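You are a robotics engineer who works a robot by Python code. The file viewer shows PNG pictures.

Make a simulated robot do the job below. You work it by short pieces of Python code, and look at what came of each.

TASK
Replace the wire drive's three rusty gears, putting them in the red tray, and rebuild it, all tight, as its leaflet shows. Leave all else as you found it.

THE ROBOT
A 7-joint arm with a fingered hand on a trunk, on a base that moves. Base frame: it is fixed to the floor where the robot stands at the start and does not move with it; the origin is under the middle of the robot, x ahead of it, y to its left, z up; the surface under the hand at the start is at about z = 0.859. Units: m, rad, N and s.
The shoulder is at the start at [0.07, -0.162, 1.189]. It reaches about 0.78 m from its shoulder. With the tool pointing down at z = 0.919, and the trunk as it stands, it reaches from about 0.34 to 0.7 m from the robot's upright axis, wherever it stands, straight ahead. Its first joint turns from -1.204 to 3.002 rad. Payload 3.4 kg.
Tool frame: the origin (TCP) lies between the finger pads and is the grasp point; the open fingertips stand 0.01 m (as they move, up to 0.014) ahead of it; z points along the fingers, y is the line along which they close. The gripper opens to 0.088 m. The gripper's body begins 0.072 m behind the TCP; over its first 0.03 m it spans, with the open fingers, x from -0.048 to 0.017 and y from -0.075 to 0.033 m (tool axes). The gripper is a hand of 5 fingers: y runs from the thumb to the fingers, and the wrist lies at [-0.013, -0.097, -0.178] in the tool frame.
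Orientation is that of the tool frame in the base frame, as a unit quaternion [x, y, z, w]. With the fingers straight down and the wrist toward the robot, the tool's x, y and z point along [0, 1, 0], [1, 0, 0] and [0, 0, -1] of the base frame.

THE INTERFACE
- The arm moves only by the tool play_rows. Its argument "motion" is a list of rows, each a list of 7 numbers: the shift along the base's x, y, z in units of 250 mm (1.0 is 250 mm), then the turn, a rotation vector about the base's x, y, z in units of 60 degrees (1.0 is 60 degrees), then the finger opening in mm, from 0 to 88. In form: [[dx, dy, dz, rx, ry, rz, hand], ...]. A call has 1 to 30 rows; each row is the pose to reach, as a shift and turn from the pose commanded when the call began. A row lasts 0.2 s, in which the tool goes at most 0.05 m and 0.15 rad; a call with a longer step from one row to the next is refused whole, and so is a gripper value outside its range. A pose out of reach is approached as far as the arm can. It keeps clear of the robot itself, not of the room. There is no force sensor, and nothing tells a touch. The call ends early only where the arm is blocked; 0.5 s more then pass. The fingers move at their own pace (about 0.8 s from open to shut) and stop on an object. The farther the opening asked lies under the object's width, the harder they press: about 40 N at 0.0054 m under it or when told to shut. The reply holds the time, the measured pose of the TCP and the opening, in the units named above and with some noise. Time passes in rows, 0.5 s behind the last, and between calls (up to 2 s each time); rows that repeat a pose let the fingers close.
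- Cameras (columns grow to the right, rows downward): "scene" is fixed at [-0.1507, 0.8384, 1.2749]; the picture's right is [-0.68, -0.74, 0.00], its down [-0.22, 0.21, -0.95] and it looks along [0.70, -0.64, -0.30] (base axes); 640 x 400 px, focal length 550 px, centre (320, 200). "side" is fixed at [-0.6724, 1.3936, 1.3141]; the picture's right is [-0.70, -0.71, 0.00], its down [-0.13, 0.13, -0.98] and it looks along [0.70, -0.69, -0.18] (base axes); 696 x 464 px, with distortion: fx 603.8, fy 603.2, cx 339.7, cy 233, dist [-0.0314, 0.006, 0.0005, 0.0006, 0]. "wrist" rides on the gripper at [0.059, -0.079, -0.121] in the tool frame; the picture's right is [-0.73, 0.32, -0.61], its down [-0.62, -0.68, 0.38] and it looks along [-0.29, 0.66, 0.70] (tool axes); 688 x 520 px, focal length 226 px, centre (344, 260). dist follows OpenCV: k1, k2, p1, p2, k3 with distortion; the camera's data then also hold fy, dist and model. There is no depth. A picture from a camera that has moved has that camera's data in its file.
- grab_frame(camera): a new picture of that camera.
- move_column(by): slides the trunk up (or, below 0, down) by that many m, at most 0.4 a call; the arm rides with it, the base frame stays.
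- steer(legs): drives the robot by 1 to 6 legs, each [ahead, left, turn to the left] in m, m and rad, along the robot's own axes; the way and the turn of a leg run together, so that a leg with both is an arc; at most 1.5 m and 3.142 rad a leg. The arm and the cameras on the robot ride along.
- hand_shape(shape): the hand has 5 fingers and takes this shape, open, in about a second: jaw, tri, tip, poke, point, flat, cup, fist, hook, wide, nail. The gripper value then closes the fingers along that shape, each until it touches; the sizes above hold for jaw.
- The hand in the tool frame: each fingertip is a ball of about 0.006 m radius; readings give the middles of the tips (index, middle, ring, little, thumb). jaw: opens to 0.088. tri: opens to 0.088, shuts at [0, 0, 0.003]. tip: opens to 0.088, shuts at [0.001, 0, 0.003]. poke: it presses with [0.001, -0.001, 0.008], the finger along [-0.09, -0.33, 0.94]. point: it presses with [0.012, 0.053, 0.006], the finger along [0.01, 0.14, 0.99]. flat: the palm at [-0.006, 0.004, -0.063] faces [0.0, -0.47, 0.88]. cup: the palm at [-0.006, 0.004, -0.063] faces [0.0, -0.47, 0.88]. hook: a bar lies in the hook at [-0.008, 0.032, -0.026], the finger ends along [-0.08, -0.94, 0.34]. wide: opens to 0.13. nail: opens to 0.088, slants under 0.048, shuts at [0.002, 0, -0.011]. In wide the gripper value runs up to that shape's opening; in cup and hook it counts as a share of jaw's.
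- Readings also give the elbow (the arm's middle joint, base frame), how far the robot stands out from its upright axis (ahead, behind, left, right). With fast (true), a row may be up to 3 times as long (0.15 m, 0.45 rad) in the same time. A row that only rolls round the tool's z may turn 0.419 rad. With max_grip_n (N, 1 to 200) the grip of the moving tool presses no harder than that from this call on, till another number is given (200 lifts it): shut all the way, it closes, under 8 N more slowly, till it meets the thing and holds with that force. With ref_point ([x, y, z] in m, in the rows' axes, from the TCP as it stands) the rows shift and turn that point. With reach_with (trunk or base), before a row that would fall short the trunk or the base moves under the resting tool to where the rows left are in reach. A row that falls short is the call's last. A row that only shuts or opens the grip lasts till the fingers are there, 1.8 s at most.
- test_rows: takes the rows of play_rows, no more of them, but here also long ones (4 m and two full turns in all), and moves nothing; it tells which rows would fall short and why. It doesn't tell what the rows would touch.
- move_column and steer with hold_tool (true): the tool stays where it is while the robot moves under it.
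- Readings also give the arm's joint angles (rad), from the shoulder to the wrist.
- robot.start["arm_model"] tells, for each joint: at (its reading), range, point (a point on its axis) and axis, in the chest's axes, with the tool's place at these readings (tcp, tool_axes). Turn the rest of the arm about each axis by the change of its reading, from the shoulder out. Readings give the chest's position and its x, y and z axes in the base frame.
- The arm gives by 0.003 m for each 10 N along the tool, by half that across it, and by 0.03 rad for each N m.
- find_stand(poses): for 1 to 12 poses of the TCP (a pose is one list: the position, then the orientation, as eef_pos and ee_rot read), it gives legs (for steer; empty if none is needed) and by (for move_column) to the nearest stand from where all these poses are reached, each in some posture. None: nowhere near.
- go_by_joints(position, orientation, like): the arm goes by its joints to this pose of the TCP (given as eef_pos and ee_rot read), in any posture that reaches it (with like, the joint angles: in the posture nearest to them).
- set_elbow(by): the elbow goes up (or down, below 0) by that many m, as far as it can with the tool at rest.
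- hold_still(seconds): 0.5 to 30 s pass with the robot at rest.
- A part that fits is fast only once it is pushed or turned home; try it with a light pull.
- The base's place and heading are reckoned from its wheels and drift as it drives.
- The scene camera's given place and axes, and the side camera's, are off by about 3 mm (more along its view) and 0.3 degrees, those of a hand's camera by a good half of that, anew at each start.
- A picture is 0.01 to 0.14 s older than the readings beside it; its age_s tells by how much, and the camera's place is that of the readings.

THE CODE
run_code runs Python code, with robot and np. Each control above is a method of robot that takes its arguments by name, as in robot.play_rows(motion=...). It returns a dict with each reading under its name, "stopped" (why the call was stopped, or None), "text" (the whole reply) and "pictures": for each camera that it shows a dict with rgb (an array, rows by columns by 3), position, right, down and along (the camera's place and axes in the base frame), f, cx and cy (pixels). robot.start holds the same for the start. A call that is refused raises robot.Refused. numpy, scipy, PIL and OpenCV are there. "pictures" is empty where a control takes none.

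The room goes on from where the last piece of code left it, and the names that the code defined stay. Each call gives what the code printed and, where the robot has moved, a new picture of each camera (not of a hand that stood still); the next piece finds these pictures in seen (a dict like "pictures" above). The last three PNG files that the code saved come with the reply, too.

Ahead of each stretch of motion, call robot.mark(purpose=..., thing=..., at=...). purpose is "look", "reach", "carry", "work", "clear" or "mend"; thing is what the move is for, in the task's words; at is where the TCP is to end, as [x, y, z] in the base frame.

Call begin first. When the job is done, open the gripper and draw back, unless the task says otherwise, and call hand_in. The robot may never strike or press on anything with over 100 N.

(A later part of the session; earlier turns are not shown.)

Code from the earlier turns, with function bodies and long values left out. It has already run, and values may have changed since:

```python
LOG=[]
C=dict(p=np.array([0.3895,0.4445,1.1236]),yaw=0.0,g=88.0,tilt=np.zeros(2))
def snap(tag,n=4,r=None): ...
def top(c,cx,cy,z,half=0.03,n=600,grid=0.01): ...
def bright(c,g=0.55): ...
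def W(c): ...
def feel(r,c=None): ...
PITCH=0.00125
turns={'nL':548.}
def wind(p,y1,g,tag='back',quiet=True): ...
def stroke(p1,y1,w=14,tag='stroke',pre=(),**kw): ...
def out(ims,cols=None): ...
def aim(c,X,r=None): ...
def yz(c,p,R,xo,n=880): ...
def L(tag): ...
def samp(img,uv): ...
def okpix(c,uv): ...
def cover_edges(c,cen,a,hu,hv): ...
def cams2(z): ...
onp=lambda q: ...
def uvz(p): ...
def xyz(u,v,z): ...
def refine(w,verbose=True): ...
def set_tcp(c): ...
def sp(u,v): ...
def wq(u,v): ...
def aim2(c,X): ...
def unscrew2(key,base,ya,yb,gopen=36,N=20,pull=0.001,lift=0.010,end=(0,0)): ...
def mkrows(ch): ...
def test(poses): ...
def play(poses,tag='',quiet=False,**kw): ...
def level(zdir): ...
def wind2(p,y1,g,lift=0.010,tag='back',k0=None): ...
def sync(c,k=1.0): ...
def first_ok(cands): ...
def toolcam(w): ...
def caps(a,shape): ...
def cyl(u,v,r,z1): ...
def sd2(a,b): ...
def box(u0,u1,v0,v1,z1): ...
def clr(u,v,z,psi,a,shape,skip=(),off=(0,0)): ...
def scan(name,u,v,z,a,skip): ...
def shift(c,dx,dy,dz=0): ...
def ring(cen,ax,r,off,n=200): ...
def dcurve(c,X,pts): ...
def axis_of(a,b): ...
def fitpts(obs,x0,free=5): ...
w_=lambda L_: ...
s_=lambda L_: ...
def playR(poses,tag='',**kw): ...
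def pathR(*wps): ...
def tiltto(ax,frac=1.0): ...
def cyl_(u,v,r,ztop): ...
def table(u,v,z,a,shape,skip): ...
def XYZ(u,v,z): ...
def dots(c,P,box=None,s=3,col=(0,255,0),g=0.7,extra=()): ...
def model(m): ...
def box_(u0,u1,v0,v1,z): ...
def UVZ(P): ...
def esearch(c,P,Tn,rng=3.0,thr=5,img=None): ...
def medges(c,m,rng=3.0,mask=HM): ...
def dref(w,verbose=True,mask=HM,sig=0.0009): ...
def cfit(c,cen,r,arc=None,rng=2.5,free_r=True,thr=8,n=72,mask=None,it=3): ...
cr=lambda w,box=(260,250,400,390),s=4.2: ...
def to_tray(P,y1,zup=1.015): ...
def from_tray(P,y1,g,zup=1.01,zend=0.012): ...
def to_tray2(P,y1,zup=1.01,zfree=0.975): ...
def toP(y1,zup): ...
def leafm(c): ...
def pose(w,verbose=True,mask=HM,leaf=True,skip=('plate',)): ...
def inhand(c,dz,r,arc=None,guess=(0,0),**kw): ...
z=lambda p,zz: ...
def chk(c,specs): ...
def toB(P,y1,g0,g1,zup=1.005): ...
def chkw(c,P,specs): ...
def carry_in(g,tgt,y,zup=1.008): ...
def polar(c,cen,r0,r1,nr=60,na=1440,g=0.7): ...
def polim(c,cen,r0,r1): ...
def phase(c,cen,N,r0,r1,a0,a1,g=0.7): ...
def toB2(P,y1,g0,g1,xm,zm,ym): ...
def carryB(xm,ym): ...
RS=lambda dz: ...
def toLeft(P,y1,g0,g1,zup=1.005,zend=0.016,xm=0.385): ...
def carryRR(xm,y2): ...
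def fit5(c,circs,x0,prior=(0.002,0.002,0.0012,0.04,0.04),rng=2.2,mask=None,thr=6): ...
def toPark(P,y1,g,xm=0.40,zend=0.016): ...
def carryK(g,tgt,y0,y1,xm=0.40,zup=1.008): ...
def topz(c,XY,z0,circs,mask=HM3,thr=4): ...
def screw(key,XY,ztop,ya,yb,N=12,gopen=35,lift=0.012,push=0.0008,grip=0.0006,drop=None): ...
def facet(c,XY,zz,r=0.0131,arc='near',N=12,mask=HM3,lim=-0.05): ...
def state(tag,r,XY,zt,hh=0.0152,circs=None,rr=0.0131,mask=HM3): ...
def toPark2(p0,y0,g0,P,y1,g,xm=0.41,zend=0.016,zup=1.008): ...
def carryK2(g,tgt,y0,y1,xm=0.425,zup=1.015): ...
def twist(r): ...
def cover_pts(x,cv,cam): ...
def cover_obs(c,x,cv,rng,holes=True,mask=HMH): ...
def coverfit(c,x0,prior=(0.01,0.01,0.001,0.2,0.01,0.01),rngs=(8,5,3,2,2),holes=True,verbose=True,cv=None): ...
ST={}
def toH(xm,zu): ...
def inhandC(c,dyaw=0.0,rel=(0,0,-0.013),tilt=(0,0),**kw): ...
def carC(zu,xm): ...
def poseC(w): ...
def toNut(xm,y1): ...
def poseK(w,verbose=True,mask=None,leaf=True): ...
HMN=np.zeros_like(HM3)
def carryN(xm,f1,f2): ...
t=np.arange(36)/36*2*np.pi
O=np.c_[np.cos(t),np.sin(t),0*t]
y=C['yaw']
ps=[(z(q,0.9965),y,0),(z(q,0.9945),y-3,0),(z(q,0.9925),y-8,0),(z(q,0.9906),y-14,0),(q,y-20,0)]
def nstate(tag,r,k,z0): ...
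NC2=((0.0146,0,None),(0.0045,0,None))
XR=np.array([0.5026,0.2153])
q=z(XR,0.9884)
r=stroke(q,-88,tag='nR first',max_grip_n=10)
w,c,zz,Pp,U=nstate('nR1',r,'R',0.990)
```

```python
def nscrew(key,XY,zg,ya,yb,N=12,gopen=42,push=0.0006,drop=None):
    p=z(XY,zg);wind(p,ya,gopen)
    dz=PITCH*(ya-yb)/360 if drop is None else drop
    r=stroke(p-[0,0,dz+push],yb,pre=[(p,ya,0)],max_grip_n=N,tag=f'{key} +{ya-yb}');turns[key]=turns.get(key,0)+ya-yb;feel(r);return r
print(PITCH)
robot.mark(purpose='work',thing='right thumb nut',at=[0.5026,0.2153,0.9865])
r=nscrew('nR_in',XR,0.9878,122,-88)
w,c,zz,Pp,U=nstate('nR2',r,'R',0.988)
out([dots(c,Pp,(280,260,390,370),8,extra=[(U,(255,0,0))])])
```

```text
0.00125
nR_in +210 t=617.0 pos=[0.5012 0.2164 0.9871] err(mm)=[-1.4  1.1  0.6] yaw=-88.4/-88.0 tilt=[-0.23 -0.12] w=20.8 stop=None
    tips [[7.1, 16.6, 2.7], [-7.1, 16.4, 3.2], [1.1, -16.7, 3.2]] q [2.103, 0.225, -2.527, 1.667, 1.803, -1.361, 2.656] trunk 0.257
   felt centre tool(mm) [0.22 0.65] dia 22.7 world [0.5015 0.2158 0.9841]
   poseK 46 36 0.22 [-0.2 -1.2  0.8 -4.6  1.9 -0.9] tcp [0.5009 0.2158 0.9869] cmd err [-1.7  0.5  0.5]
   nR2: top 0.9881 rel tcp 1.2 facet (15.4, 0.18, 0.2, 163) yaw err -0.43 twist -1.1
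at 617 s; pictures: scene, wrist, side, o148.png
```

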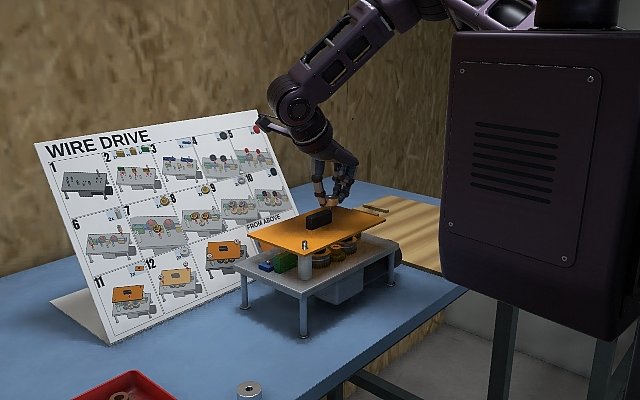

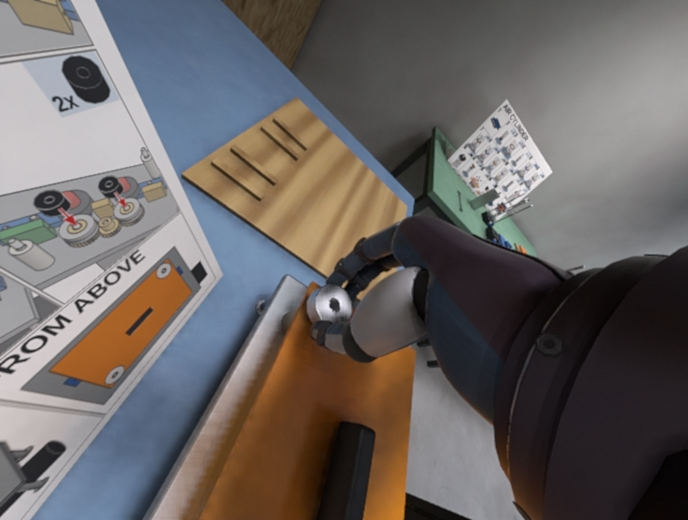

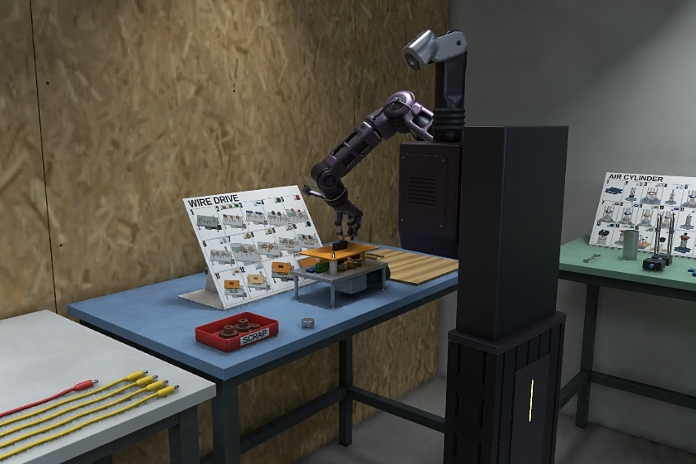

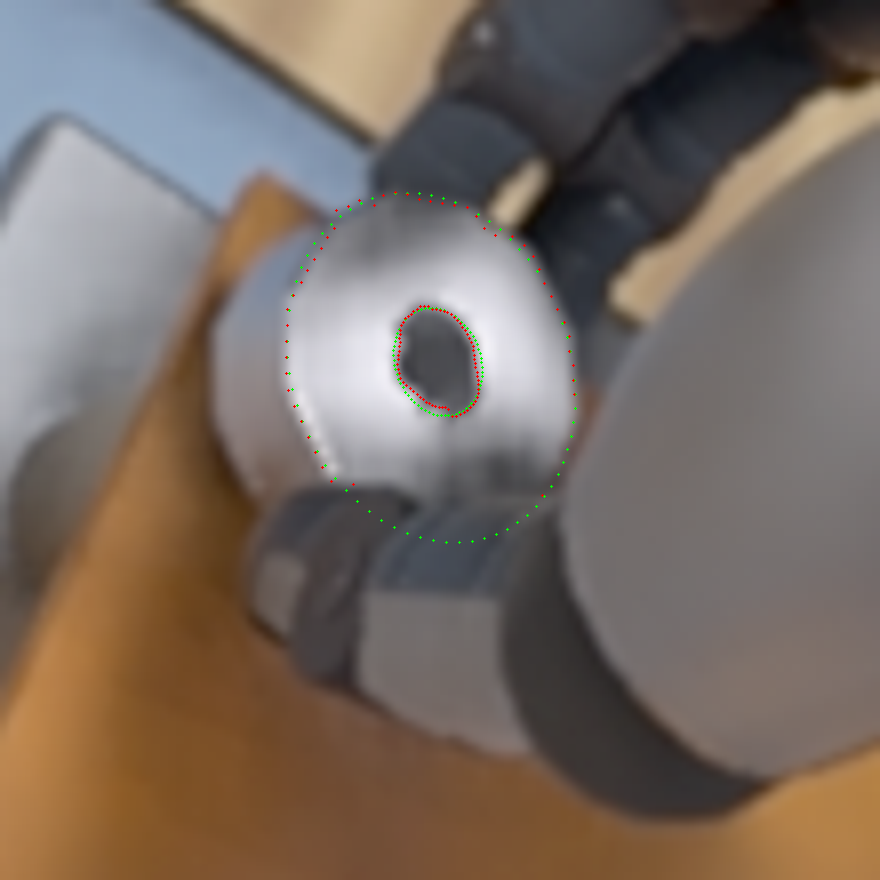

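```python
robot.mark(purpose='work',thing='right thumb nut',at=[0.5026,0.2153,0.985])
r=nscrew('nR_in',XR,0.9868,122,-88)
w,c,zz,Pp,U=nstate('nR3',r,'R',0.9874)
if twist(r)<3:
    r=nscrew('nR_in',XR,0.9860,122,-88)
    w,c,zz,Pp,U=nstate('nR4',r,'R',0.9867)
print(turns)
out([dots(c,Pp,(280,260,390,370),8,extra=[(U,(255,0,0))])])
```

```text
nR_in +210 t=625.4 pos=[0.5031 0.2158 0.9854] err(mm)=[ 0.5  0.5 -0.1] yaw=-88.5/-88.0 tilt=[ 0.   -0.23] w=22.8 stop=None
    tips [[6.5, 15.3, 3.1], [-8.4, 16.3, 2.9], [0.2, -17.5, 2.6]] q [2.098, 0.225, -2.527, 1.66, 1.805, -1.361, 2.653] trunk 0.257
   felt centre tool(mm) [-2.02 -0.07] dia 23.1 world [0.5011 0.2158 0.9825]
   poseK 44 34 0.25 [-0.8 -2.   2.  -0.8  2.  -0.5] tcp [0.503  0.2152 0.9853] cmd err [ 0.4 -0.1 -0.2]
   nR3: top 0.9874 rel tcp 2.1 facet (26.1, 0.23, 0.19, 144) yaw err -0.64 twist -1.2
nR_in +210 t=634.0 pos=[0.5021 0.2157 0.9856] err(mm)=[-0.5  0.4  0.9] yaw=-88.3/-88.0 tilt=[-0.45 -0.24] w=21.5 stop=None
    tips [[8.3, 16.0, 3.6], [-7.1, 16.7, 1.9], [0.2, -17.8, 2.0]] q [2.1, 0.225, -2.529, 1.667, 1.798, -1.356, 2.658] trunk 0.257
   felt centre tool(mm) [-0.14  0.15] dia 23.9 world [0.502  0.2156 0.9831]
   poseK 39 35 0.19 [-1.2 -1.3 -0.7 -4.2  1.7 -1. ] tcp [0.5017 0.2152 0.9851] cmd err [-0.9 -0.1  0.4]
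   nR4: top 0.9863 rel tcp 1.2 facet (2.2, 0.14, 0.16, 155) yaw err -0.43 twist 0.4
{'nL': 1499.0, 'nR': 1512.0, 'kR': 1307.0, 'kL': 1285.0, 'kL_in': 1134.0, 'kR_in': 1123.0, 'nR_in': 820}
at 634 s; pictures: scene, wrist, side, o149.png
```

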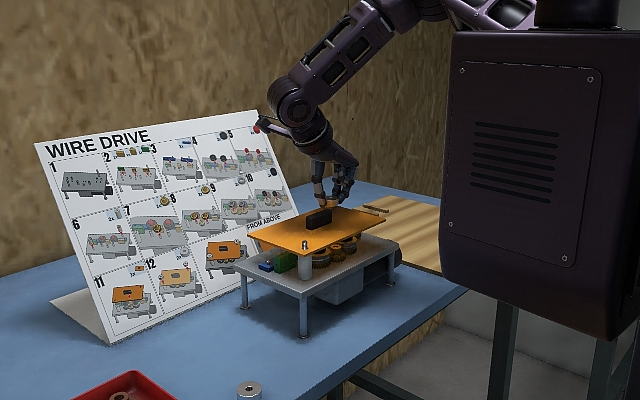

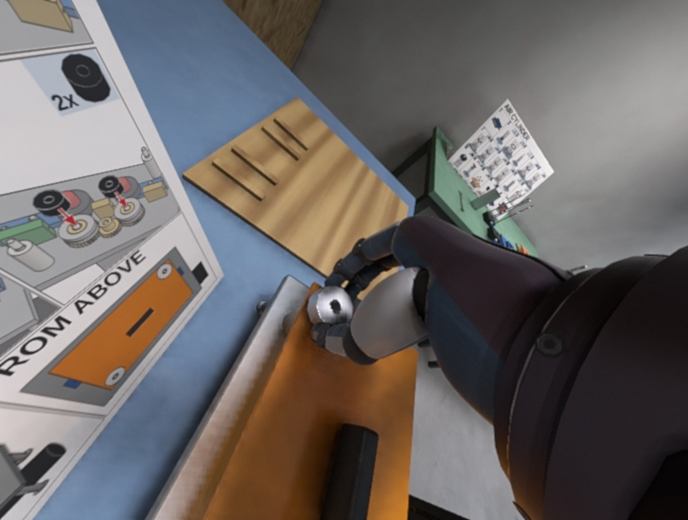

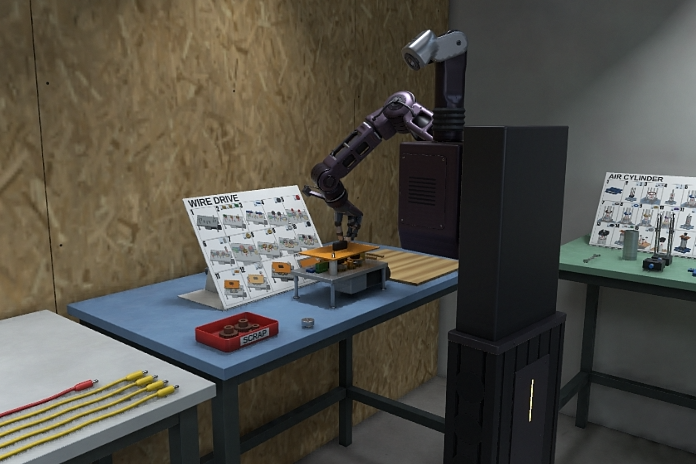

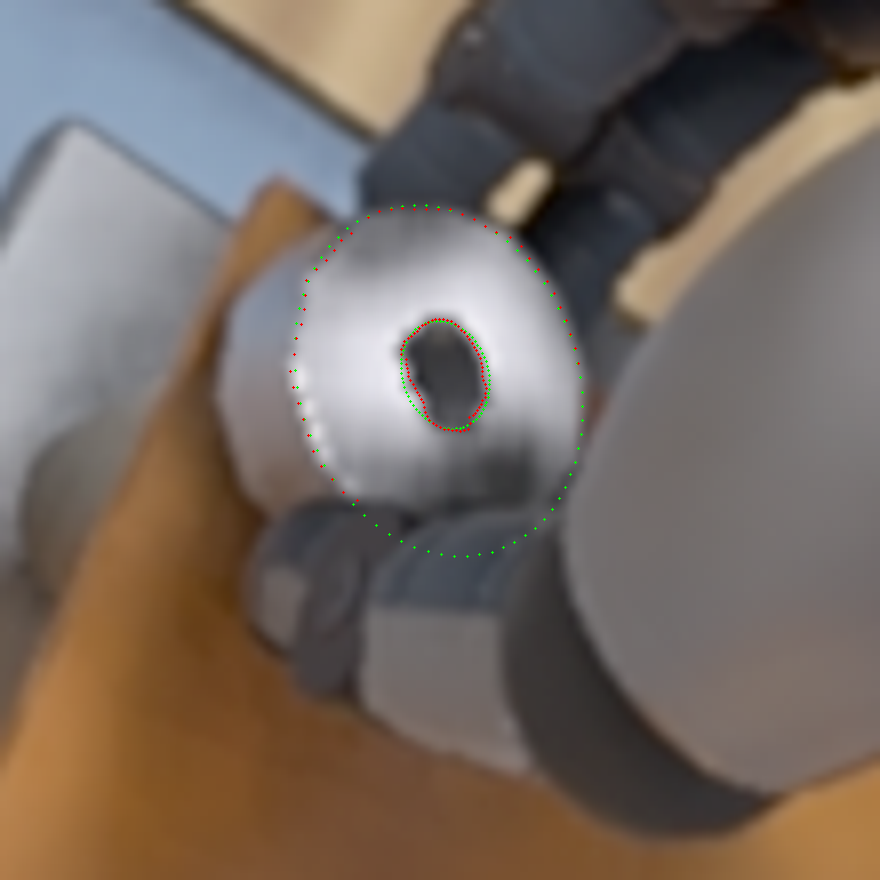

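```python
robot.mark(purpose='work',thing='right thumb nut',at=[0.5026,0.2153,0.9838])
r=nscrew('nR_in',XR,0.9850,122,-88,N=14,push=0.0004)
w,c,zz,Pp,U=nstate('nR5',r,'R',0.9858)
out([dots(c,Pp,(280,260,390,370),8,extra=[(U,(255,0,0))])])
```

```text
nR_in +210 t=642.5 pos=[0.5037 0.2164 0.9834] err(mm)=[ 1.1  1.1 -0.5] yaw=-88.5/-88.0 tilt=[-0.22 -0.35] w=21.0 stop=None
    tips [[7.4, 14.0, 3.1], [-8.0, 15.0, 2.6], [1.7, -18.2, 2.3]] q [2.091, 0.227, -2.522, 1.658, 1.796, -1.365, 2.658] trunk 0.257
   felt centre tool(mm) [-1.31 -1.06] dia 22.8 world [0.5024 0.2174 0.9807]
   poseK 46 33 0.18 [-0.1  0.3  1.7 -2.7  0.7 -1.3] tcp [0.5031 0.215  0.9843] cmd err [ 0.5 -0.3  0.4]
   nR5: top 0.9857 rel tcp 1.4 facet (9.1, 0.07, 0.11, 143) yaw err -0.58 twist -2.0
at 643 s; pictures: scene, wrist, side, o150.png
```

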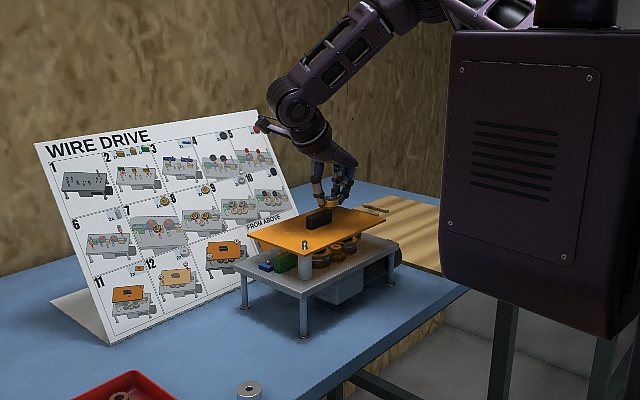

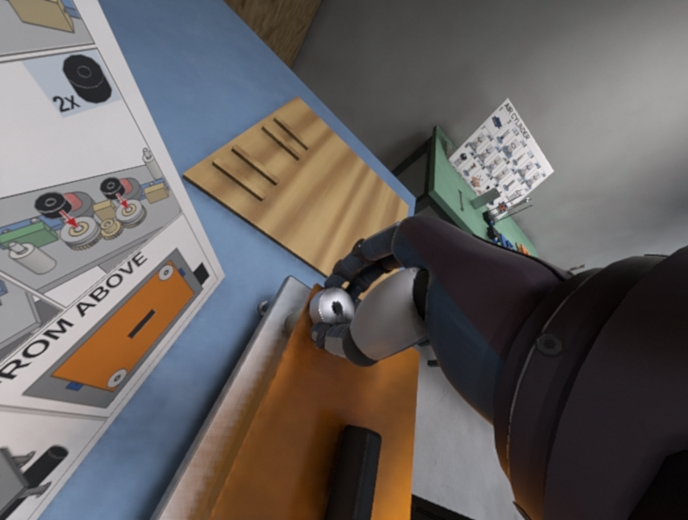

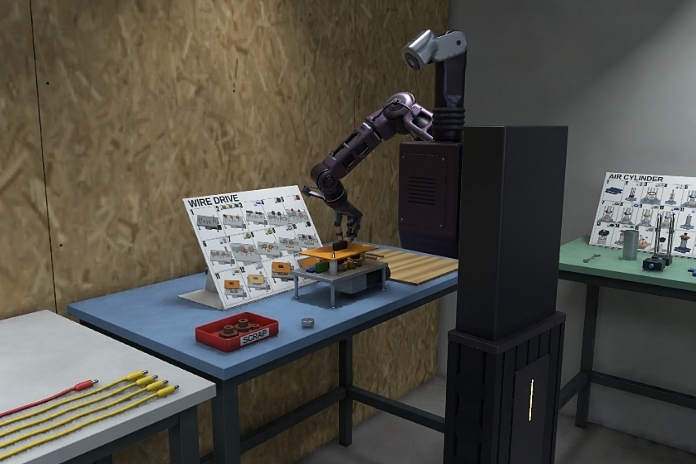

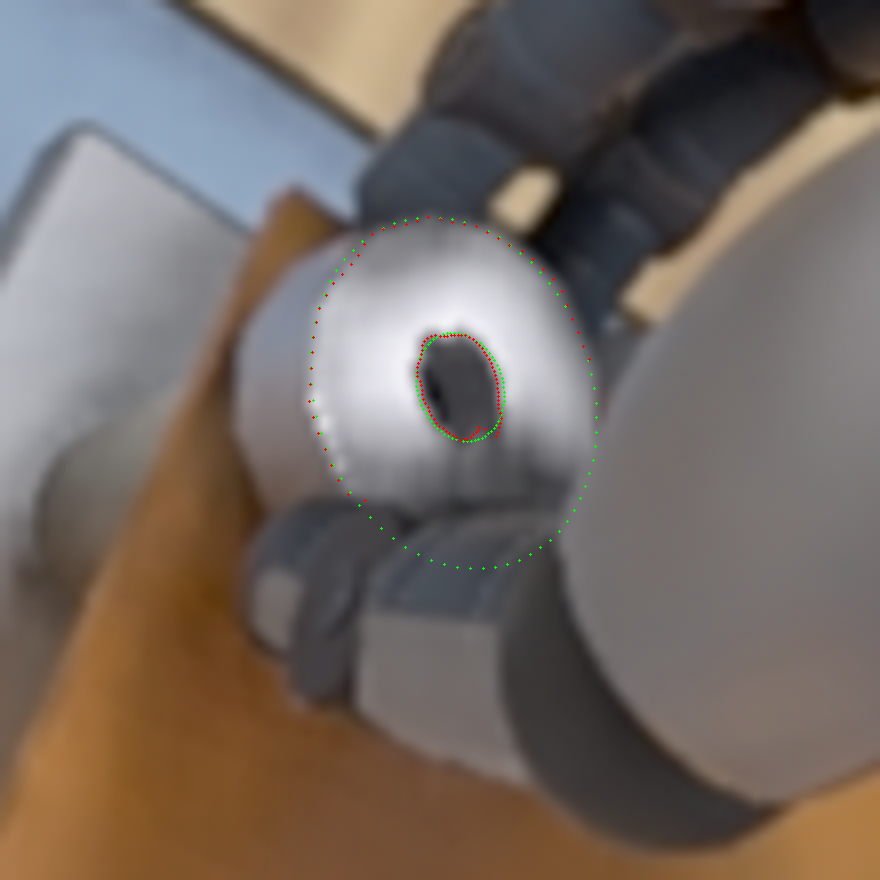

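```python
q=z(XR,0.9836)
robot.mark(purpose='work',thing='right thumb nut',at=[float(x) for x in q])
wind(z(XR,0.9840),122,42)
pre=[(z(XR,0.9840),122,0)]
for yy in(70,35,0,-30,-60):
    y0=C['yaw'];r=stroke(q,yy,pre=pre,max_grip_n=22,tag=f'nR {yy}');pre=[];turns['nR_in']+=y0-yy
    w,c,zz,Pp,U=nstate(f'nR6_{yy}',r,'R',0.9854)
    if twist(r)>=3.5: break
print(turns['nR_in'])
out([dots(c,Pp,(280,260,390,370),8,extra=[(U,(255,0,0))])])
```

```text
nR 70 t=648.9 pos=[0.5043 0.2168 0.984 ] err(mm)=[1.7 1.5 0.4] yaw=69.8/70.0 tilt=[ 0.43 -0.19] w=17.1 stop=None
    tips [[8.4, 16.3, 5.1], [-7.5, 14.9, 3.1], [-1.5, -16.9, 2.1]] q [1.899, 0.911, -2.166, 1.679, 2.239, -0.717, -0.831] trunk 0.257
   poseK 256 132 0.47 [-0.2 -0.3 -0.4  1.7 -0.  -3.2] tcp [0.5039 0.2159 0.9838] cmd err [1.3 0.6 0.2]
   nR6_70: top 0.9877 rel tcp 3.9 facet (0.3, 0.24, 0.23, 142) yaw err -0.17 twist 2.0
nR 35 t=650.0 pos=[0.5034 0.2153 0.9842] err(mm)=[0.8 0.  0.6] yaw=34.6/35.0 tilt=[ 0.41 -0.21] w=17.0 stop=None
    tips [[8.4, 16.3, 5.1], [-8.5, 14.3, 3.6], [-1.5, -16.9, 2.1]] q [1.944, 0.967, -2.196, 1.951, 1.349, -0.606, 0.497] trunk 0.257
   poseK 439 117 0.28 [ 0.6  1.  -0.   2.8 -0.6 -3.1] tcp [0.504  0.2153 0.9838] cmd err [ 1.4 -0.   0.2]
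   nR6_35: top 0.9875 rel tcp 3.8 facet (23.9, 0.19, 0.19, 140) yaw err -0.22 twist 1.5
nR 0 t=651.0 pos=[0.502  0.214  0.9838] err(mm)=[-0.6 -1.3  0.2] yaw=-0.3/0.0 tilt=[ 0.16 -0.32] w=17.0 stop=None
    tips [[8.4, 16.3, 5.1], [-8.5, 14.3, 3.6], [-0.3, -17.1, 1.6]] q [1.859, 0.911, -2.056, 2.091, 0.929, -1.063, 1.414] trunk 0.257
   poseK 353 63 0.53 [ 0.1 -0.2  1.2  1.1 -2.9 -4.8] tcp [0.5035 0.214  0.9838] cmd err [ 0.9 -1.3  0.2]
   nR6_0: top 0.9875 rel tcp 3.7 facet (20.7, 0.14, 0.24, 146) yaw err 0.02 twist 0.3
nR -30 t=652.0 pos=[0.5023 0.2145 0.9839] err(mm)=[-0.3 -0.8  0.3] yaw=-30.0/-30.0 tilt=[-0.14 -0.21] w=17.6 stop=None
    tips [[5.9, 15.6, 4.5], [-9.3, 14.0, 4.2], [-0.3, -17.1, 1.6]] q [1.943, 0.703, -2.178, 2.061, 1.011, -1.33, 2.0] trunk 0.257
   poseK 191 49 0.21 [ 0.5  0.2  0.9  0.   0.2 -0.4] tcp [0.5023 0.2142 0.9837] cmd err [-0.3 -1.1  0.1]
   nR6_-30: top 0.9865 rel tcp 2.7 facet (15.5, 0.43, 0.25, 137) yaw err 0.11 twist -1.4
nR -60 t=653.1 pos=[0.501  0.2156 0.9846] err(mm)=[-1.6  0.3  1. ] yaw=-60.3/-60.0 tilt=[-0.16 -0.28] w=16.8 stop=None
    tips [[9.6, 15.0, 4.0], [-7.2, 14.7, 3.4], [-1.8, -16.7, 1.6]] q [2.07, 0.421, -2.389, 1.894, 1.386, -1.354, 2.45] trunk 0.257
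   poseK 93 55 0.21 [-1.7 -0.6  0.3 -4.3  3.1 -0.2] tcp [0.5019 0.2145 0.9835] cmd err [-0.7 -0.8 -0.1]
   nR6_-60: top 0.9859 rel tcp 2.4 facet (21.0, 0.39, 0.27, 146) yaw err -0.50 twist 3.0
1212.0
at 653 s; pictures: scene, wrist, side, o151.png
```

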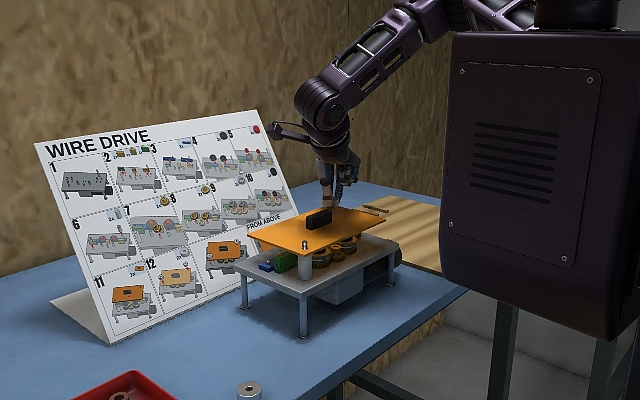

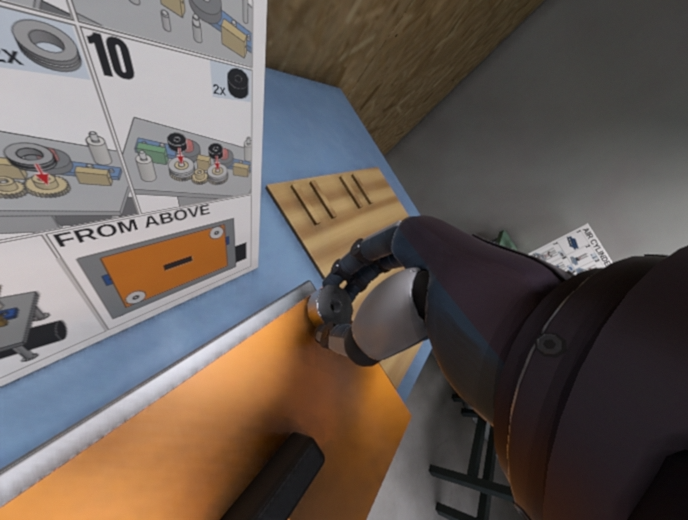

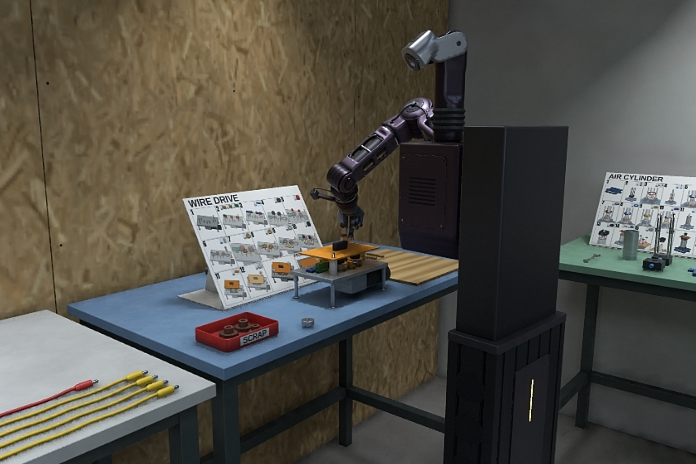

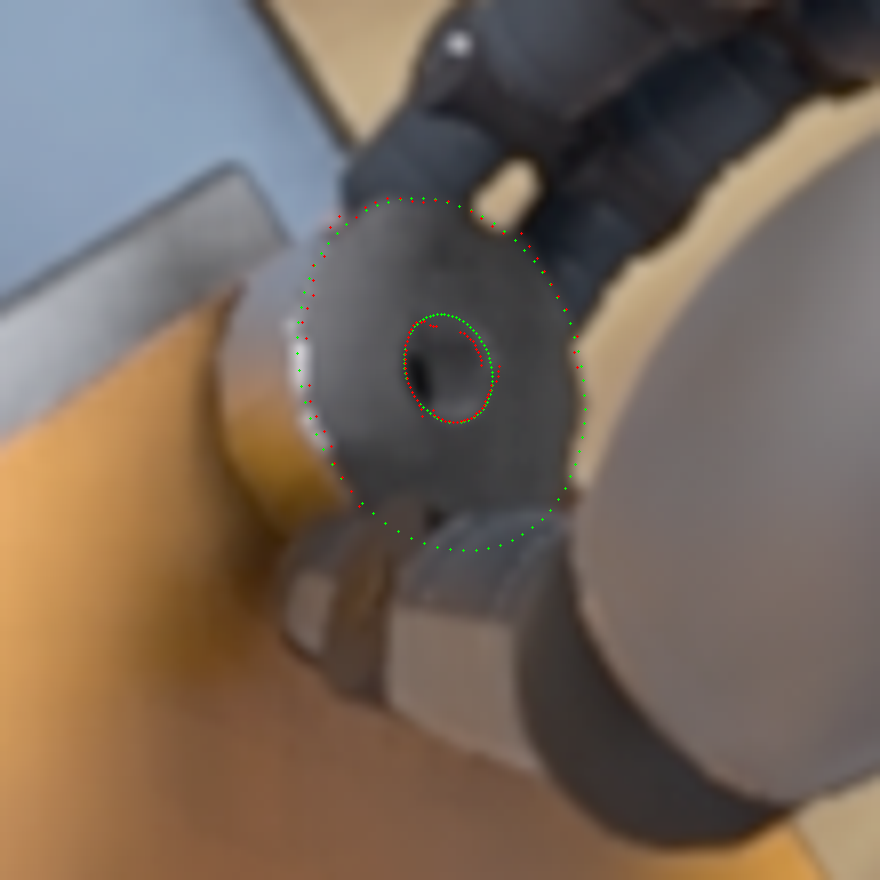

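```python
robot.mark(purpose='work',thing='right thumb nut',at=[float(x) for x in q])
r=stroke(q,-88,w=8,max_grip_n=26,tag='nR -88');turns['nR_in']+=28
w,c,zz,Pp,U=nstate('nR7',r,'R',0.9854)
out([cr(L(t),(280,260,390,370),4) for t in('nR6_35','nR6_0','nR6_-30','nR6_-60','nR7','nR5')]+[cr(L('aboveR'),(240,280,350,390),4)],4)
```

```text
nR -88 t=654.3 pos=[0.499  0.2142 0.9834] err(mm)=[-3.6 -1.1 -0.2] yaw=-88.4/-88.0 tilt=[ 0.12 -0.34] w=15.4 stop=None
    tips [[10.3, 13.9, 2.3], [-6.9, 13.6, 3.5], [-2.6, -17.3, 1.8]] q [2.094, 0.227, -2.524, 1.663, 1.801, -1.365, 2.651] trunk 0.257
   poseK 40 35 0.19 [-1.1 -0.9  0.1 -3.6  4.  -0.7] tcp [0.5001 0.2145 0.9831] cmd err [-2.5 -0.8 -0.5]
   nR7: top 0.9849 rel tcp 1.8 facet (25.7, 0.11, 0.2, 174) yaw err -0.45 twist 4.3
at 654 s; pictures: scene, wrist, side, o152.png
```

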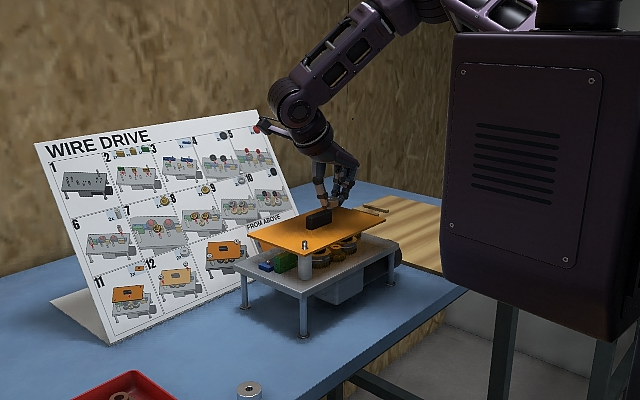

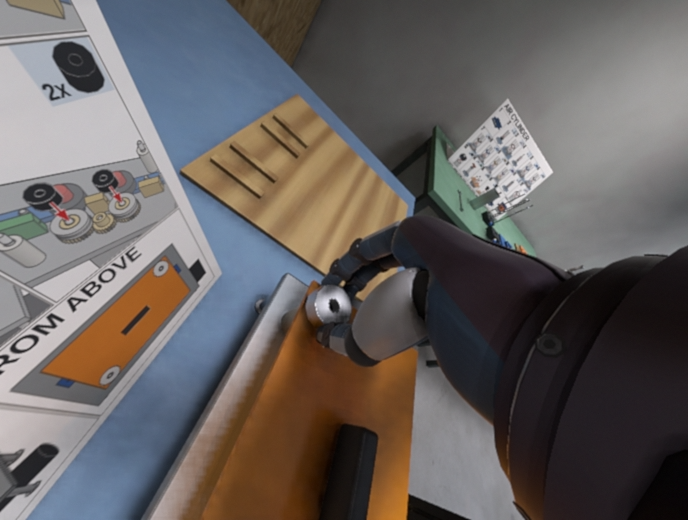

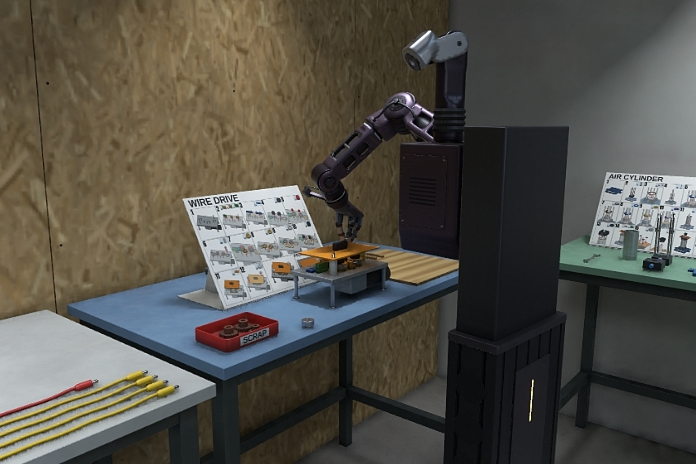

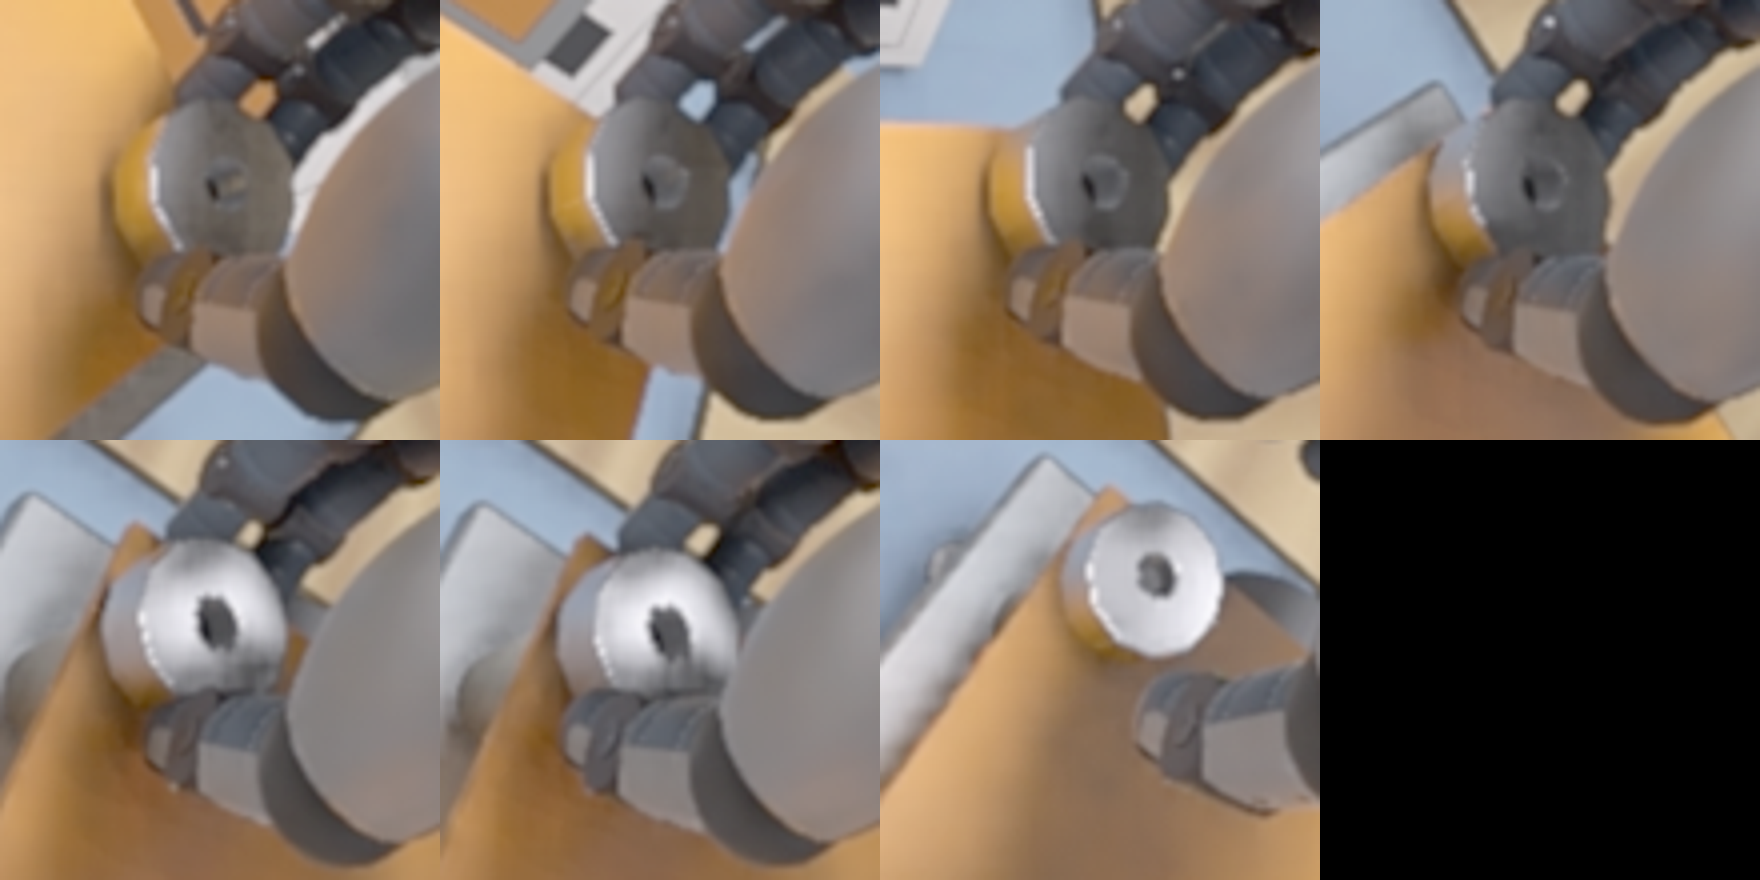

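```python
robot.mark(purpose='work',thing='right thumb nut',at=[float(x) for x in q])
r=wind(z(XR,0.9834),10,42)
def nphase(c,k,zt=0.9853):
    res=[]
    p,rr,E,e=cfit(c,z(ST[k],zt),0.0146,None,rng=2.5,thr=5,mask=HMN)
    for zz,r_,arc in((zt,rr,None),(zt-0.0118,rr+0.0003,'near')):
        try: res.append(facet(c,p,zz,r_,arc,mask=HMN))
        except Exception as ex: res.append(None)
    print('   phase',res,np.round(p,4),round(rr,4))
w,c,zz,Pp,U=nstate('nR8open',r,'R',0.9854);nphase(c,'R')
pre=[(z(XR,0.9834),10,0)]
for yy in(-10,-26):
    r=stroke(z(XR,0.9833),yy,w=6,pre=pre,max_grip_n=32,tag=f'nR {yy}');pre=[]
    w,c,zz,Pp,U=nstate(f'nR8_{yy}',r,'R',0.9854);nphase(c,'R')
    if twist(r)>9: break
nphase(poseK(L('aboveR')),'R')
out([cr(w_,(280,260,390,370),5) for w_ in LOG[-3:]])
```

```text
poseK 377 81 0.47 [-0.6  0.5 -0.7  0.7 -1.3 -0.7] tcp [0.5035 0.2157 0.9834] cmd err [ 0.9  0.4 -0. ]
   nR8open: top 0.9873 rel tcp 3.9 facet (0.7, 0.21, 0.22, 145) yaw err 0.14 twist 0.6
   phase [(25.7, 0.14, 0.1, 146), (18.4, 0.08, 0.1, 71)] [0.5033 0.2153 0.9853] 0.0148
nR -10 t=659.4 pos=[0.5014 0.2143 0.9831] err(mm)=[-1.2 -1.  -0.2] yaw=-10.3/-10.0 tilt=[ 0.12 -0.5 ] w=17.7 stop=None
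    tips [[6.3, 15.9, 4.2], [-7.2, 16.1, 2.8], [-1.2, -17.2, 2.2]] q [1.869, 0.848, -2.093, 2.093, 0.906, -1.164, 1.634] trunk 0.257
   poseK 299 53 0.22 [-0.3 -1.7 -0.3 -4.4 -1.3 -1.9] tcp [0.5021 0.2152 0.9843] cmd err [-0.5 -0.1  1. ]
   nR8_-10: top 0.9870 rel tcp 2.7 facet (10.9, 0.29, 0.19, 141) yaw err -0.35 twist 0.7
   phase [(10.2, 0.17, 0.2, 145), (27.0, 0.84, 0.29, 73)] [0.5033 0.2151 0.9853] 0.015
nR -26 t=660.5 pos=[0.5013 0.2135 0.9837] err(mm)=[-1.3 -1.8  0.4] yaw=-26.4/-26.0 tilt=[0.26 0.02] w=14.9 stop=None
    tips [[9.5, 15.9, 3.5], [-10.9, 11.3, 0.9], [-5.0, -14.7, 0.9]] q [1.92, 0.728, -2.157, 2.07, 0.981, -1.316, 1.936] trunk 0.257
   poseK 202 50 0.23 [ 0.4 -1.3  0.1 -2.3 -0.6 -1.4] tcp [0.5006 0.2133 0.9838] cmd err [-2.  -2.   0.5]
   nR8_-26: top 0.9860 rel tcp 2.2 facet (20.4, 0.05, 0.23, 179) yaw err -0.45 twist 4.3
   phase [(11.1, 0.18, 0.21, 196), (5.9, 0.04, 0.29, 81)] [0.503  0.2154 0.9853] 0.0148
   poseK 84 59 0.19 [-0.9  0.5  0.5 -1.7  1.8  0.1] tcp [0.5001 0.2175 1.019 ] cmd err [-1.9  1.  -0. ]
   phase [(6.1, 0.19, 0.2, 200), (17.6, 0.47, 0.41, 108)] [0.5022 0.2158 0.9853] 0.0147
at 661 s; pictures: scene, wrist, side, o153.png
```

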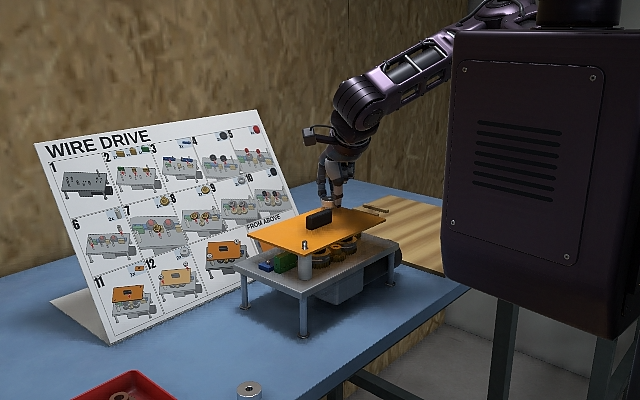

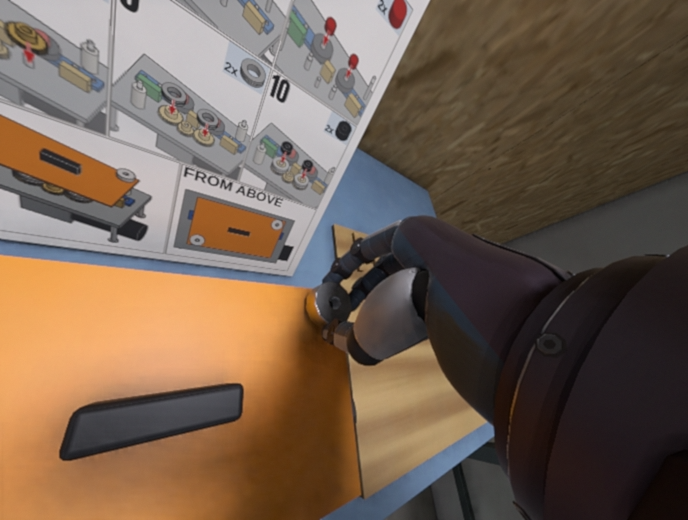

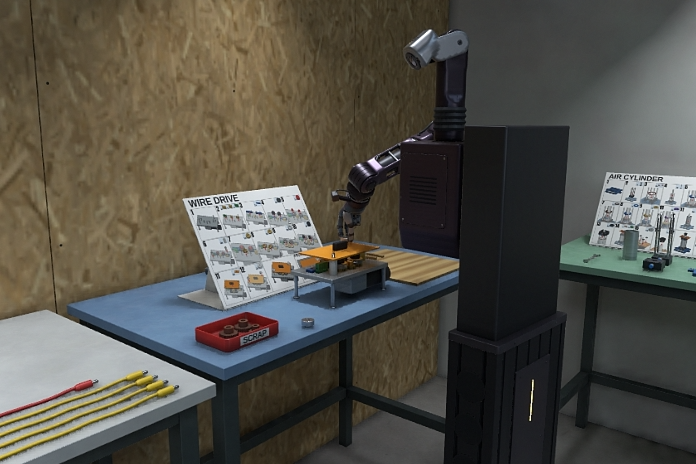

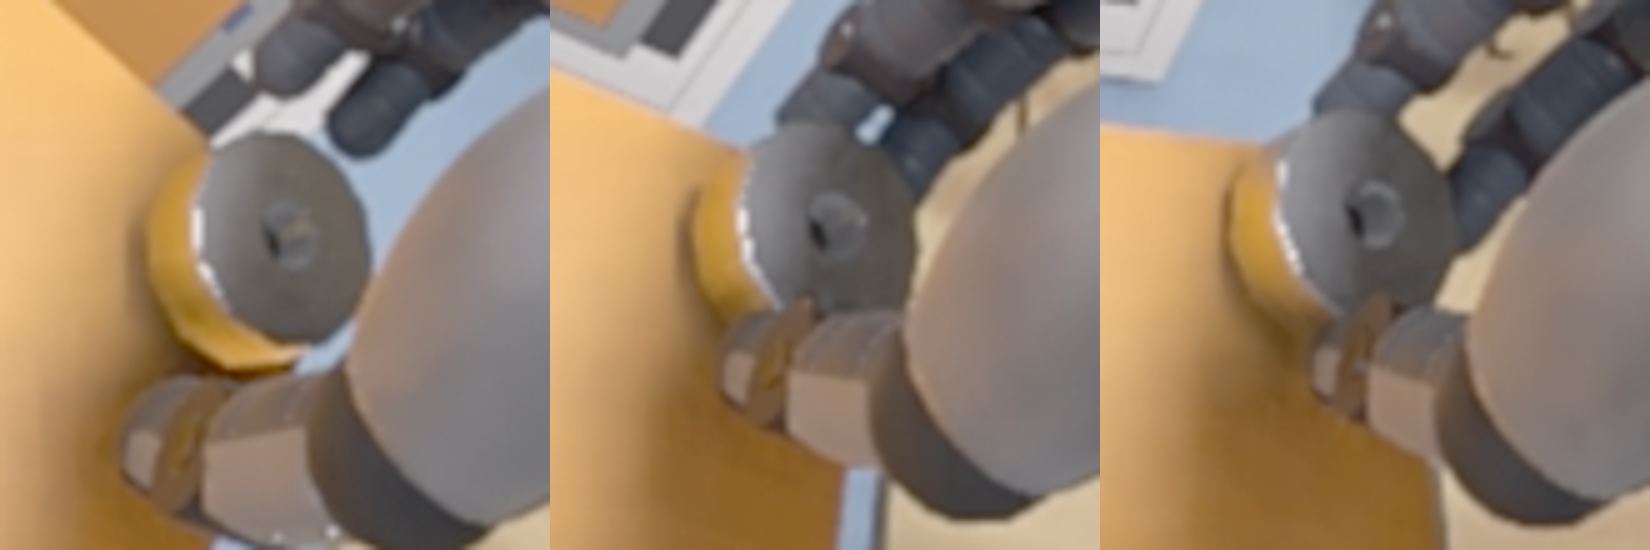

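```python
tags=['nR6_0','nR6_-30','nR6_-60','nR7','nR8open','nR8_-10','nR8_-26','aboveR']
CK={t:poseK(L(t),False) for t in tags}
ims=[]
for t in tags:
    c=CK[t];p,rr,E,e=cfit(c,z(ST['R'],0.9853),0.0147,None,rng=2.5,thr=5,mask=HMN)
    ims.append(top(bright(c,0.55),p[0],p[1],0.9853,half=0.022,n=440,grid=None))
out(ims,4)
for t in('kR5','kR5_-18','kR6','kR7','kR8_-64','kR8_-76','kL5a','kL5_31','kL5_72','kL6_51','kL7','kL8_22','kL8_6','nR6_35','nR6_0','nR6_-30','nR6_-60','nR7','nR8_-10','nR8_-26'):
    w_=L(t);rd=w_['read'];c_=set_tcp(W(w_));yy=np.degrees(np.arctan2(c_['Rt'][1,1],c_['Rt'][0,1]));print(t,w_['cmd'][1],round(yy-w_['cmd'][1],2),twist(rd),np.round(np.array(rd['fingertips'])[[0,1,4],:2]*1000,1).tolist())
```

```text
kR5 20.0 -0.65 -1.5 [[5.7, 15.6], [-8.8, 12.5], [-0.1, -16.1]]
kR5_-18 -18.0 -0.52 4.1 [[7.8, 13.5], [-8.8, 14.2], [-4.6, -14.4]]
kR6 -38.0 -0.02 7.7 [[8.8, 12.8], [-6.0, 13.3], [-6.3, -15.5]]
kR7 -52.0 0.03 5.8 [[9.6, 13.6], [-8.4, 14.0], [-5.2, -13.6]]
kR8_-64 -64.0 0.21 7.2 [[9.6, 13.6], [-8.4, 14.0], [-6.6, -14.1]]
kR8_-76 -76.0 0.38 8.4 [[8.1, 12.9], [-7.0, 13.5], [-7.9, -13.8]]
kL5a 10.0 -0.67 -0.9 [[7.5, 14.9], [-6.5, 13.4], [1.4, -17.1]]
kL5_31 -31.0 -0.67 -1.1 [[7.5, 14.9], [-7.0, 13.9], [1.4, -17.1]]
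kL5_72 -72.0 -0.14 -0.0 [[7.0, 15.1], [-5.9, 13.6], [0.6, -16.0]]
kL6_51 51.0 -0.01 7.1 [[8.2, 10.8], [-4.4, 14.7], [-5.2, -17.0]]
kL7 33.0 -0.16 8.7 [[8.7, 9.5], [-8.0, 15.1], [-8.3, -15.1]]
kL8_22 22.0 -0.03 8.0 [[7.5, 14.4], [-6.3, 15.8], [-7.4, -14.6]]
kL8_6 6.0 0.43 4.2 [[4.9, 16.0], [-7.6, 14.6], [-5.5, -15.7]]
nR6_35 35.0 -0.45 1.5 [[8.4, 16.3], [-8.5, 14.3], [-1.5, -16.9]]
nR6_0 0.0 -0.28 0.3 [[8.4, 16.3], [-8.5, 14.3], [-0.3, -17.1]]
nR6_-30 -30.0 0.1 -1.4 [[5.9, 15.6], [-9.3, 14.0], [-0.3, -17.1]]
nR6_-60 -60.0 -0.29 3.0 [[9.6, 15.0], [-7.2, 14.7], [-1.8, -16.7]]
nR7 -88.0 -0.26 4.3 [[10.3, 13.9], [-6.9, 13.6], [-2.6, -17.3]]
nR8_-10 -10.0 -0.3 0.7 [[6.3, 15.9], [-7.2, 16.1], [-1.2, -17.2]]
nR8_-26 -26.0 -0.44 4.3 [[9.5, 15.9], [-10.9, 11.3], [-5.0, -14.7]]
at 661 s; pictures: o154.png
```

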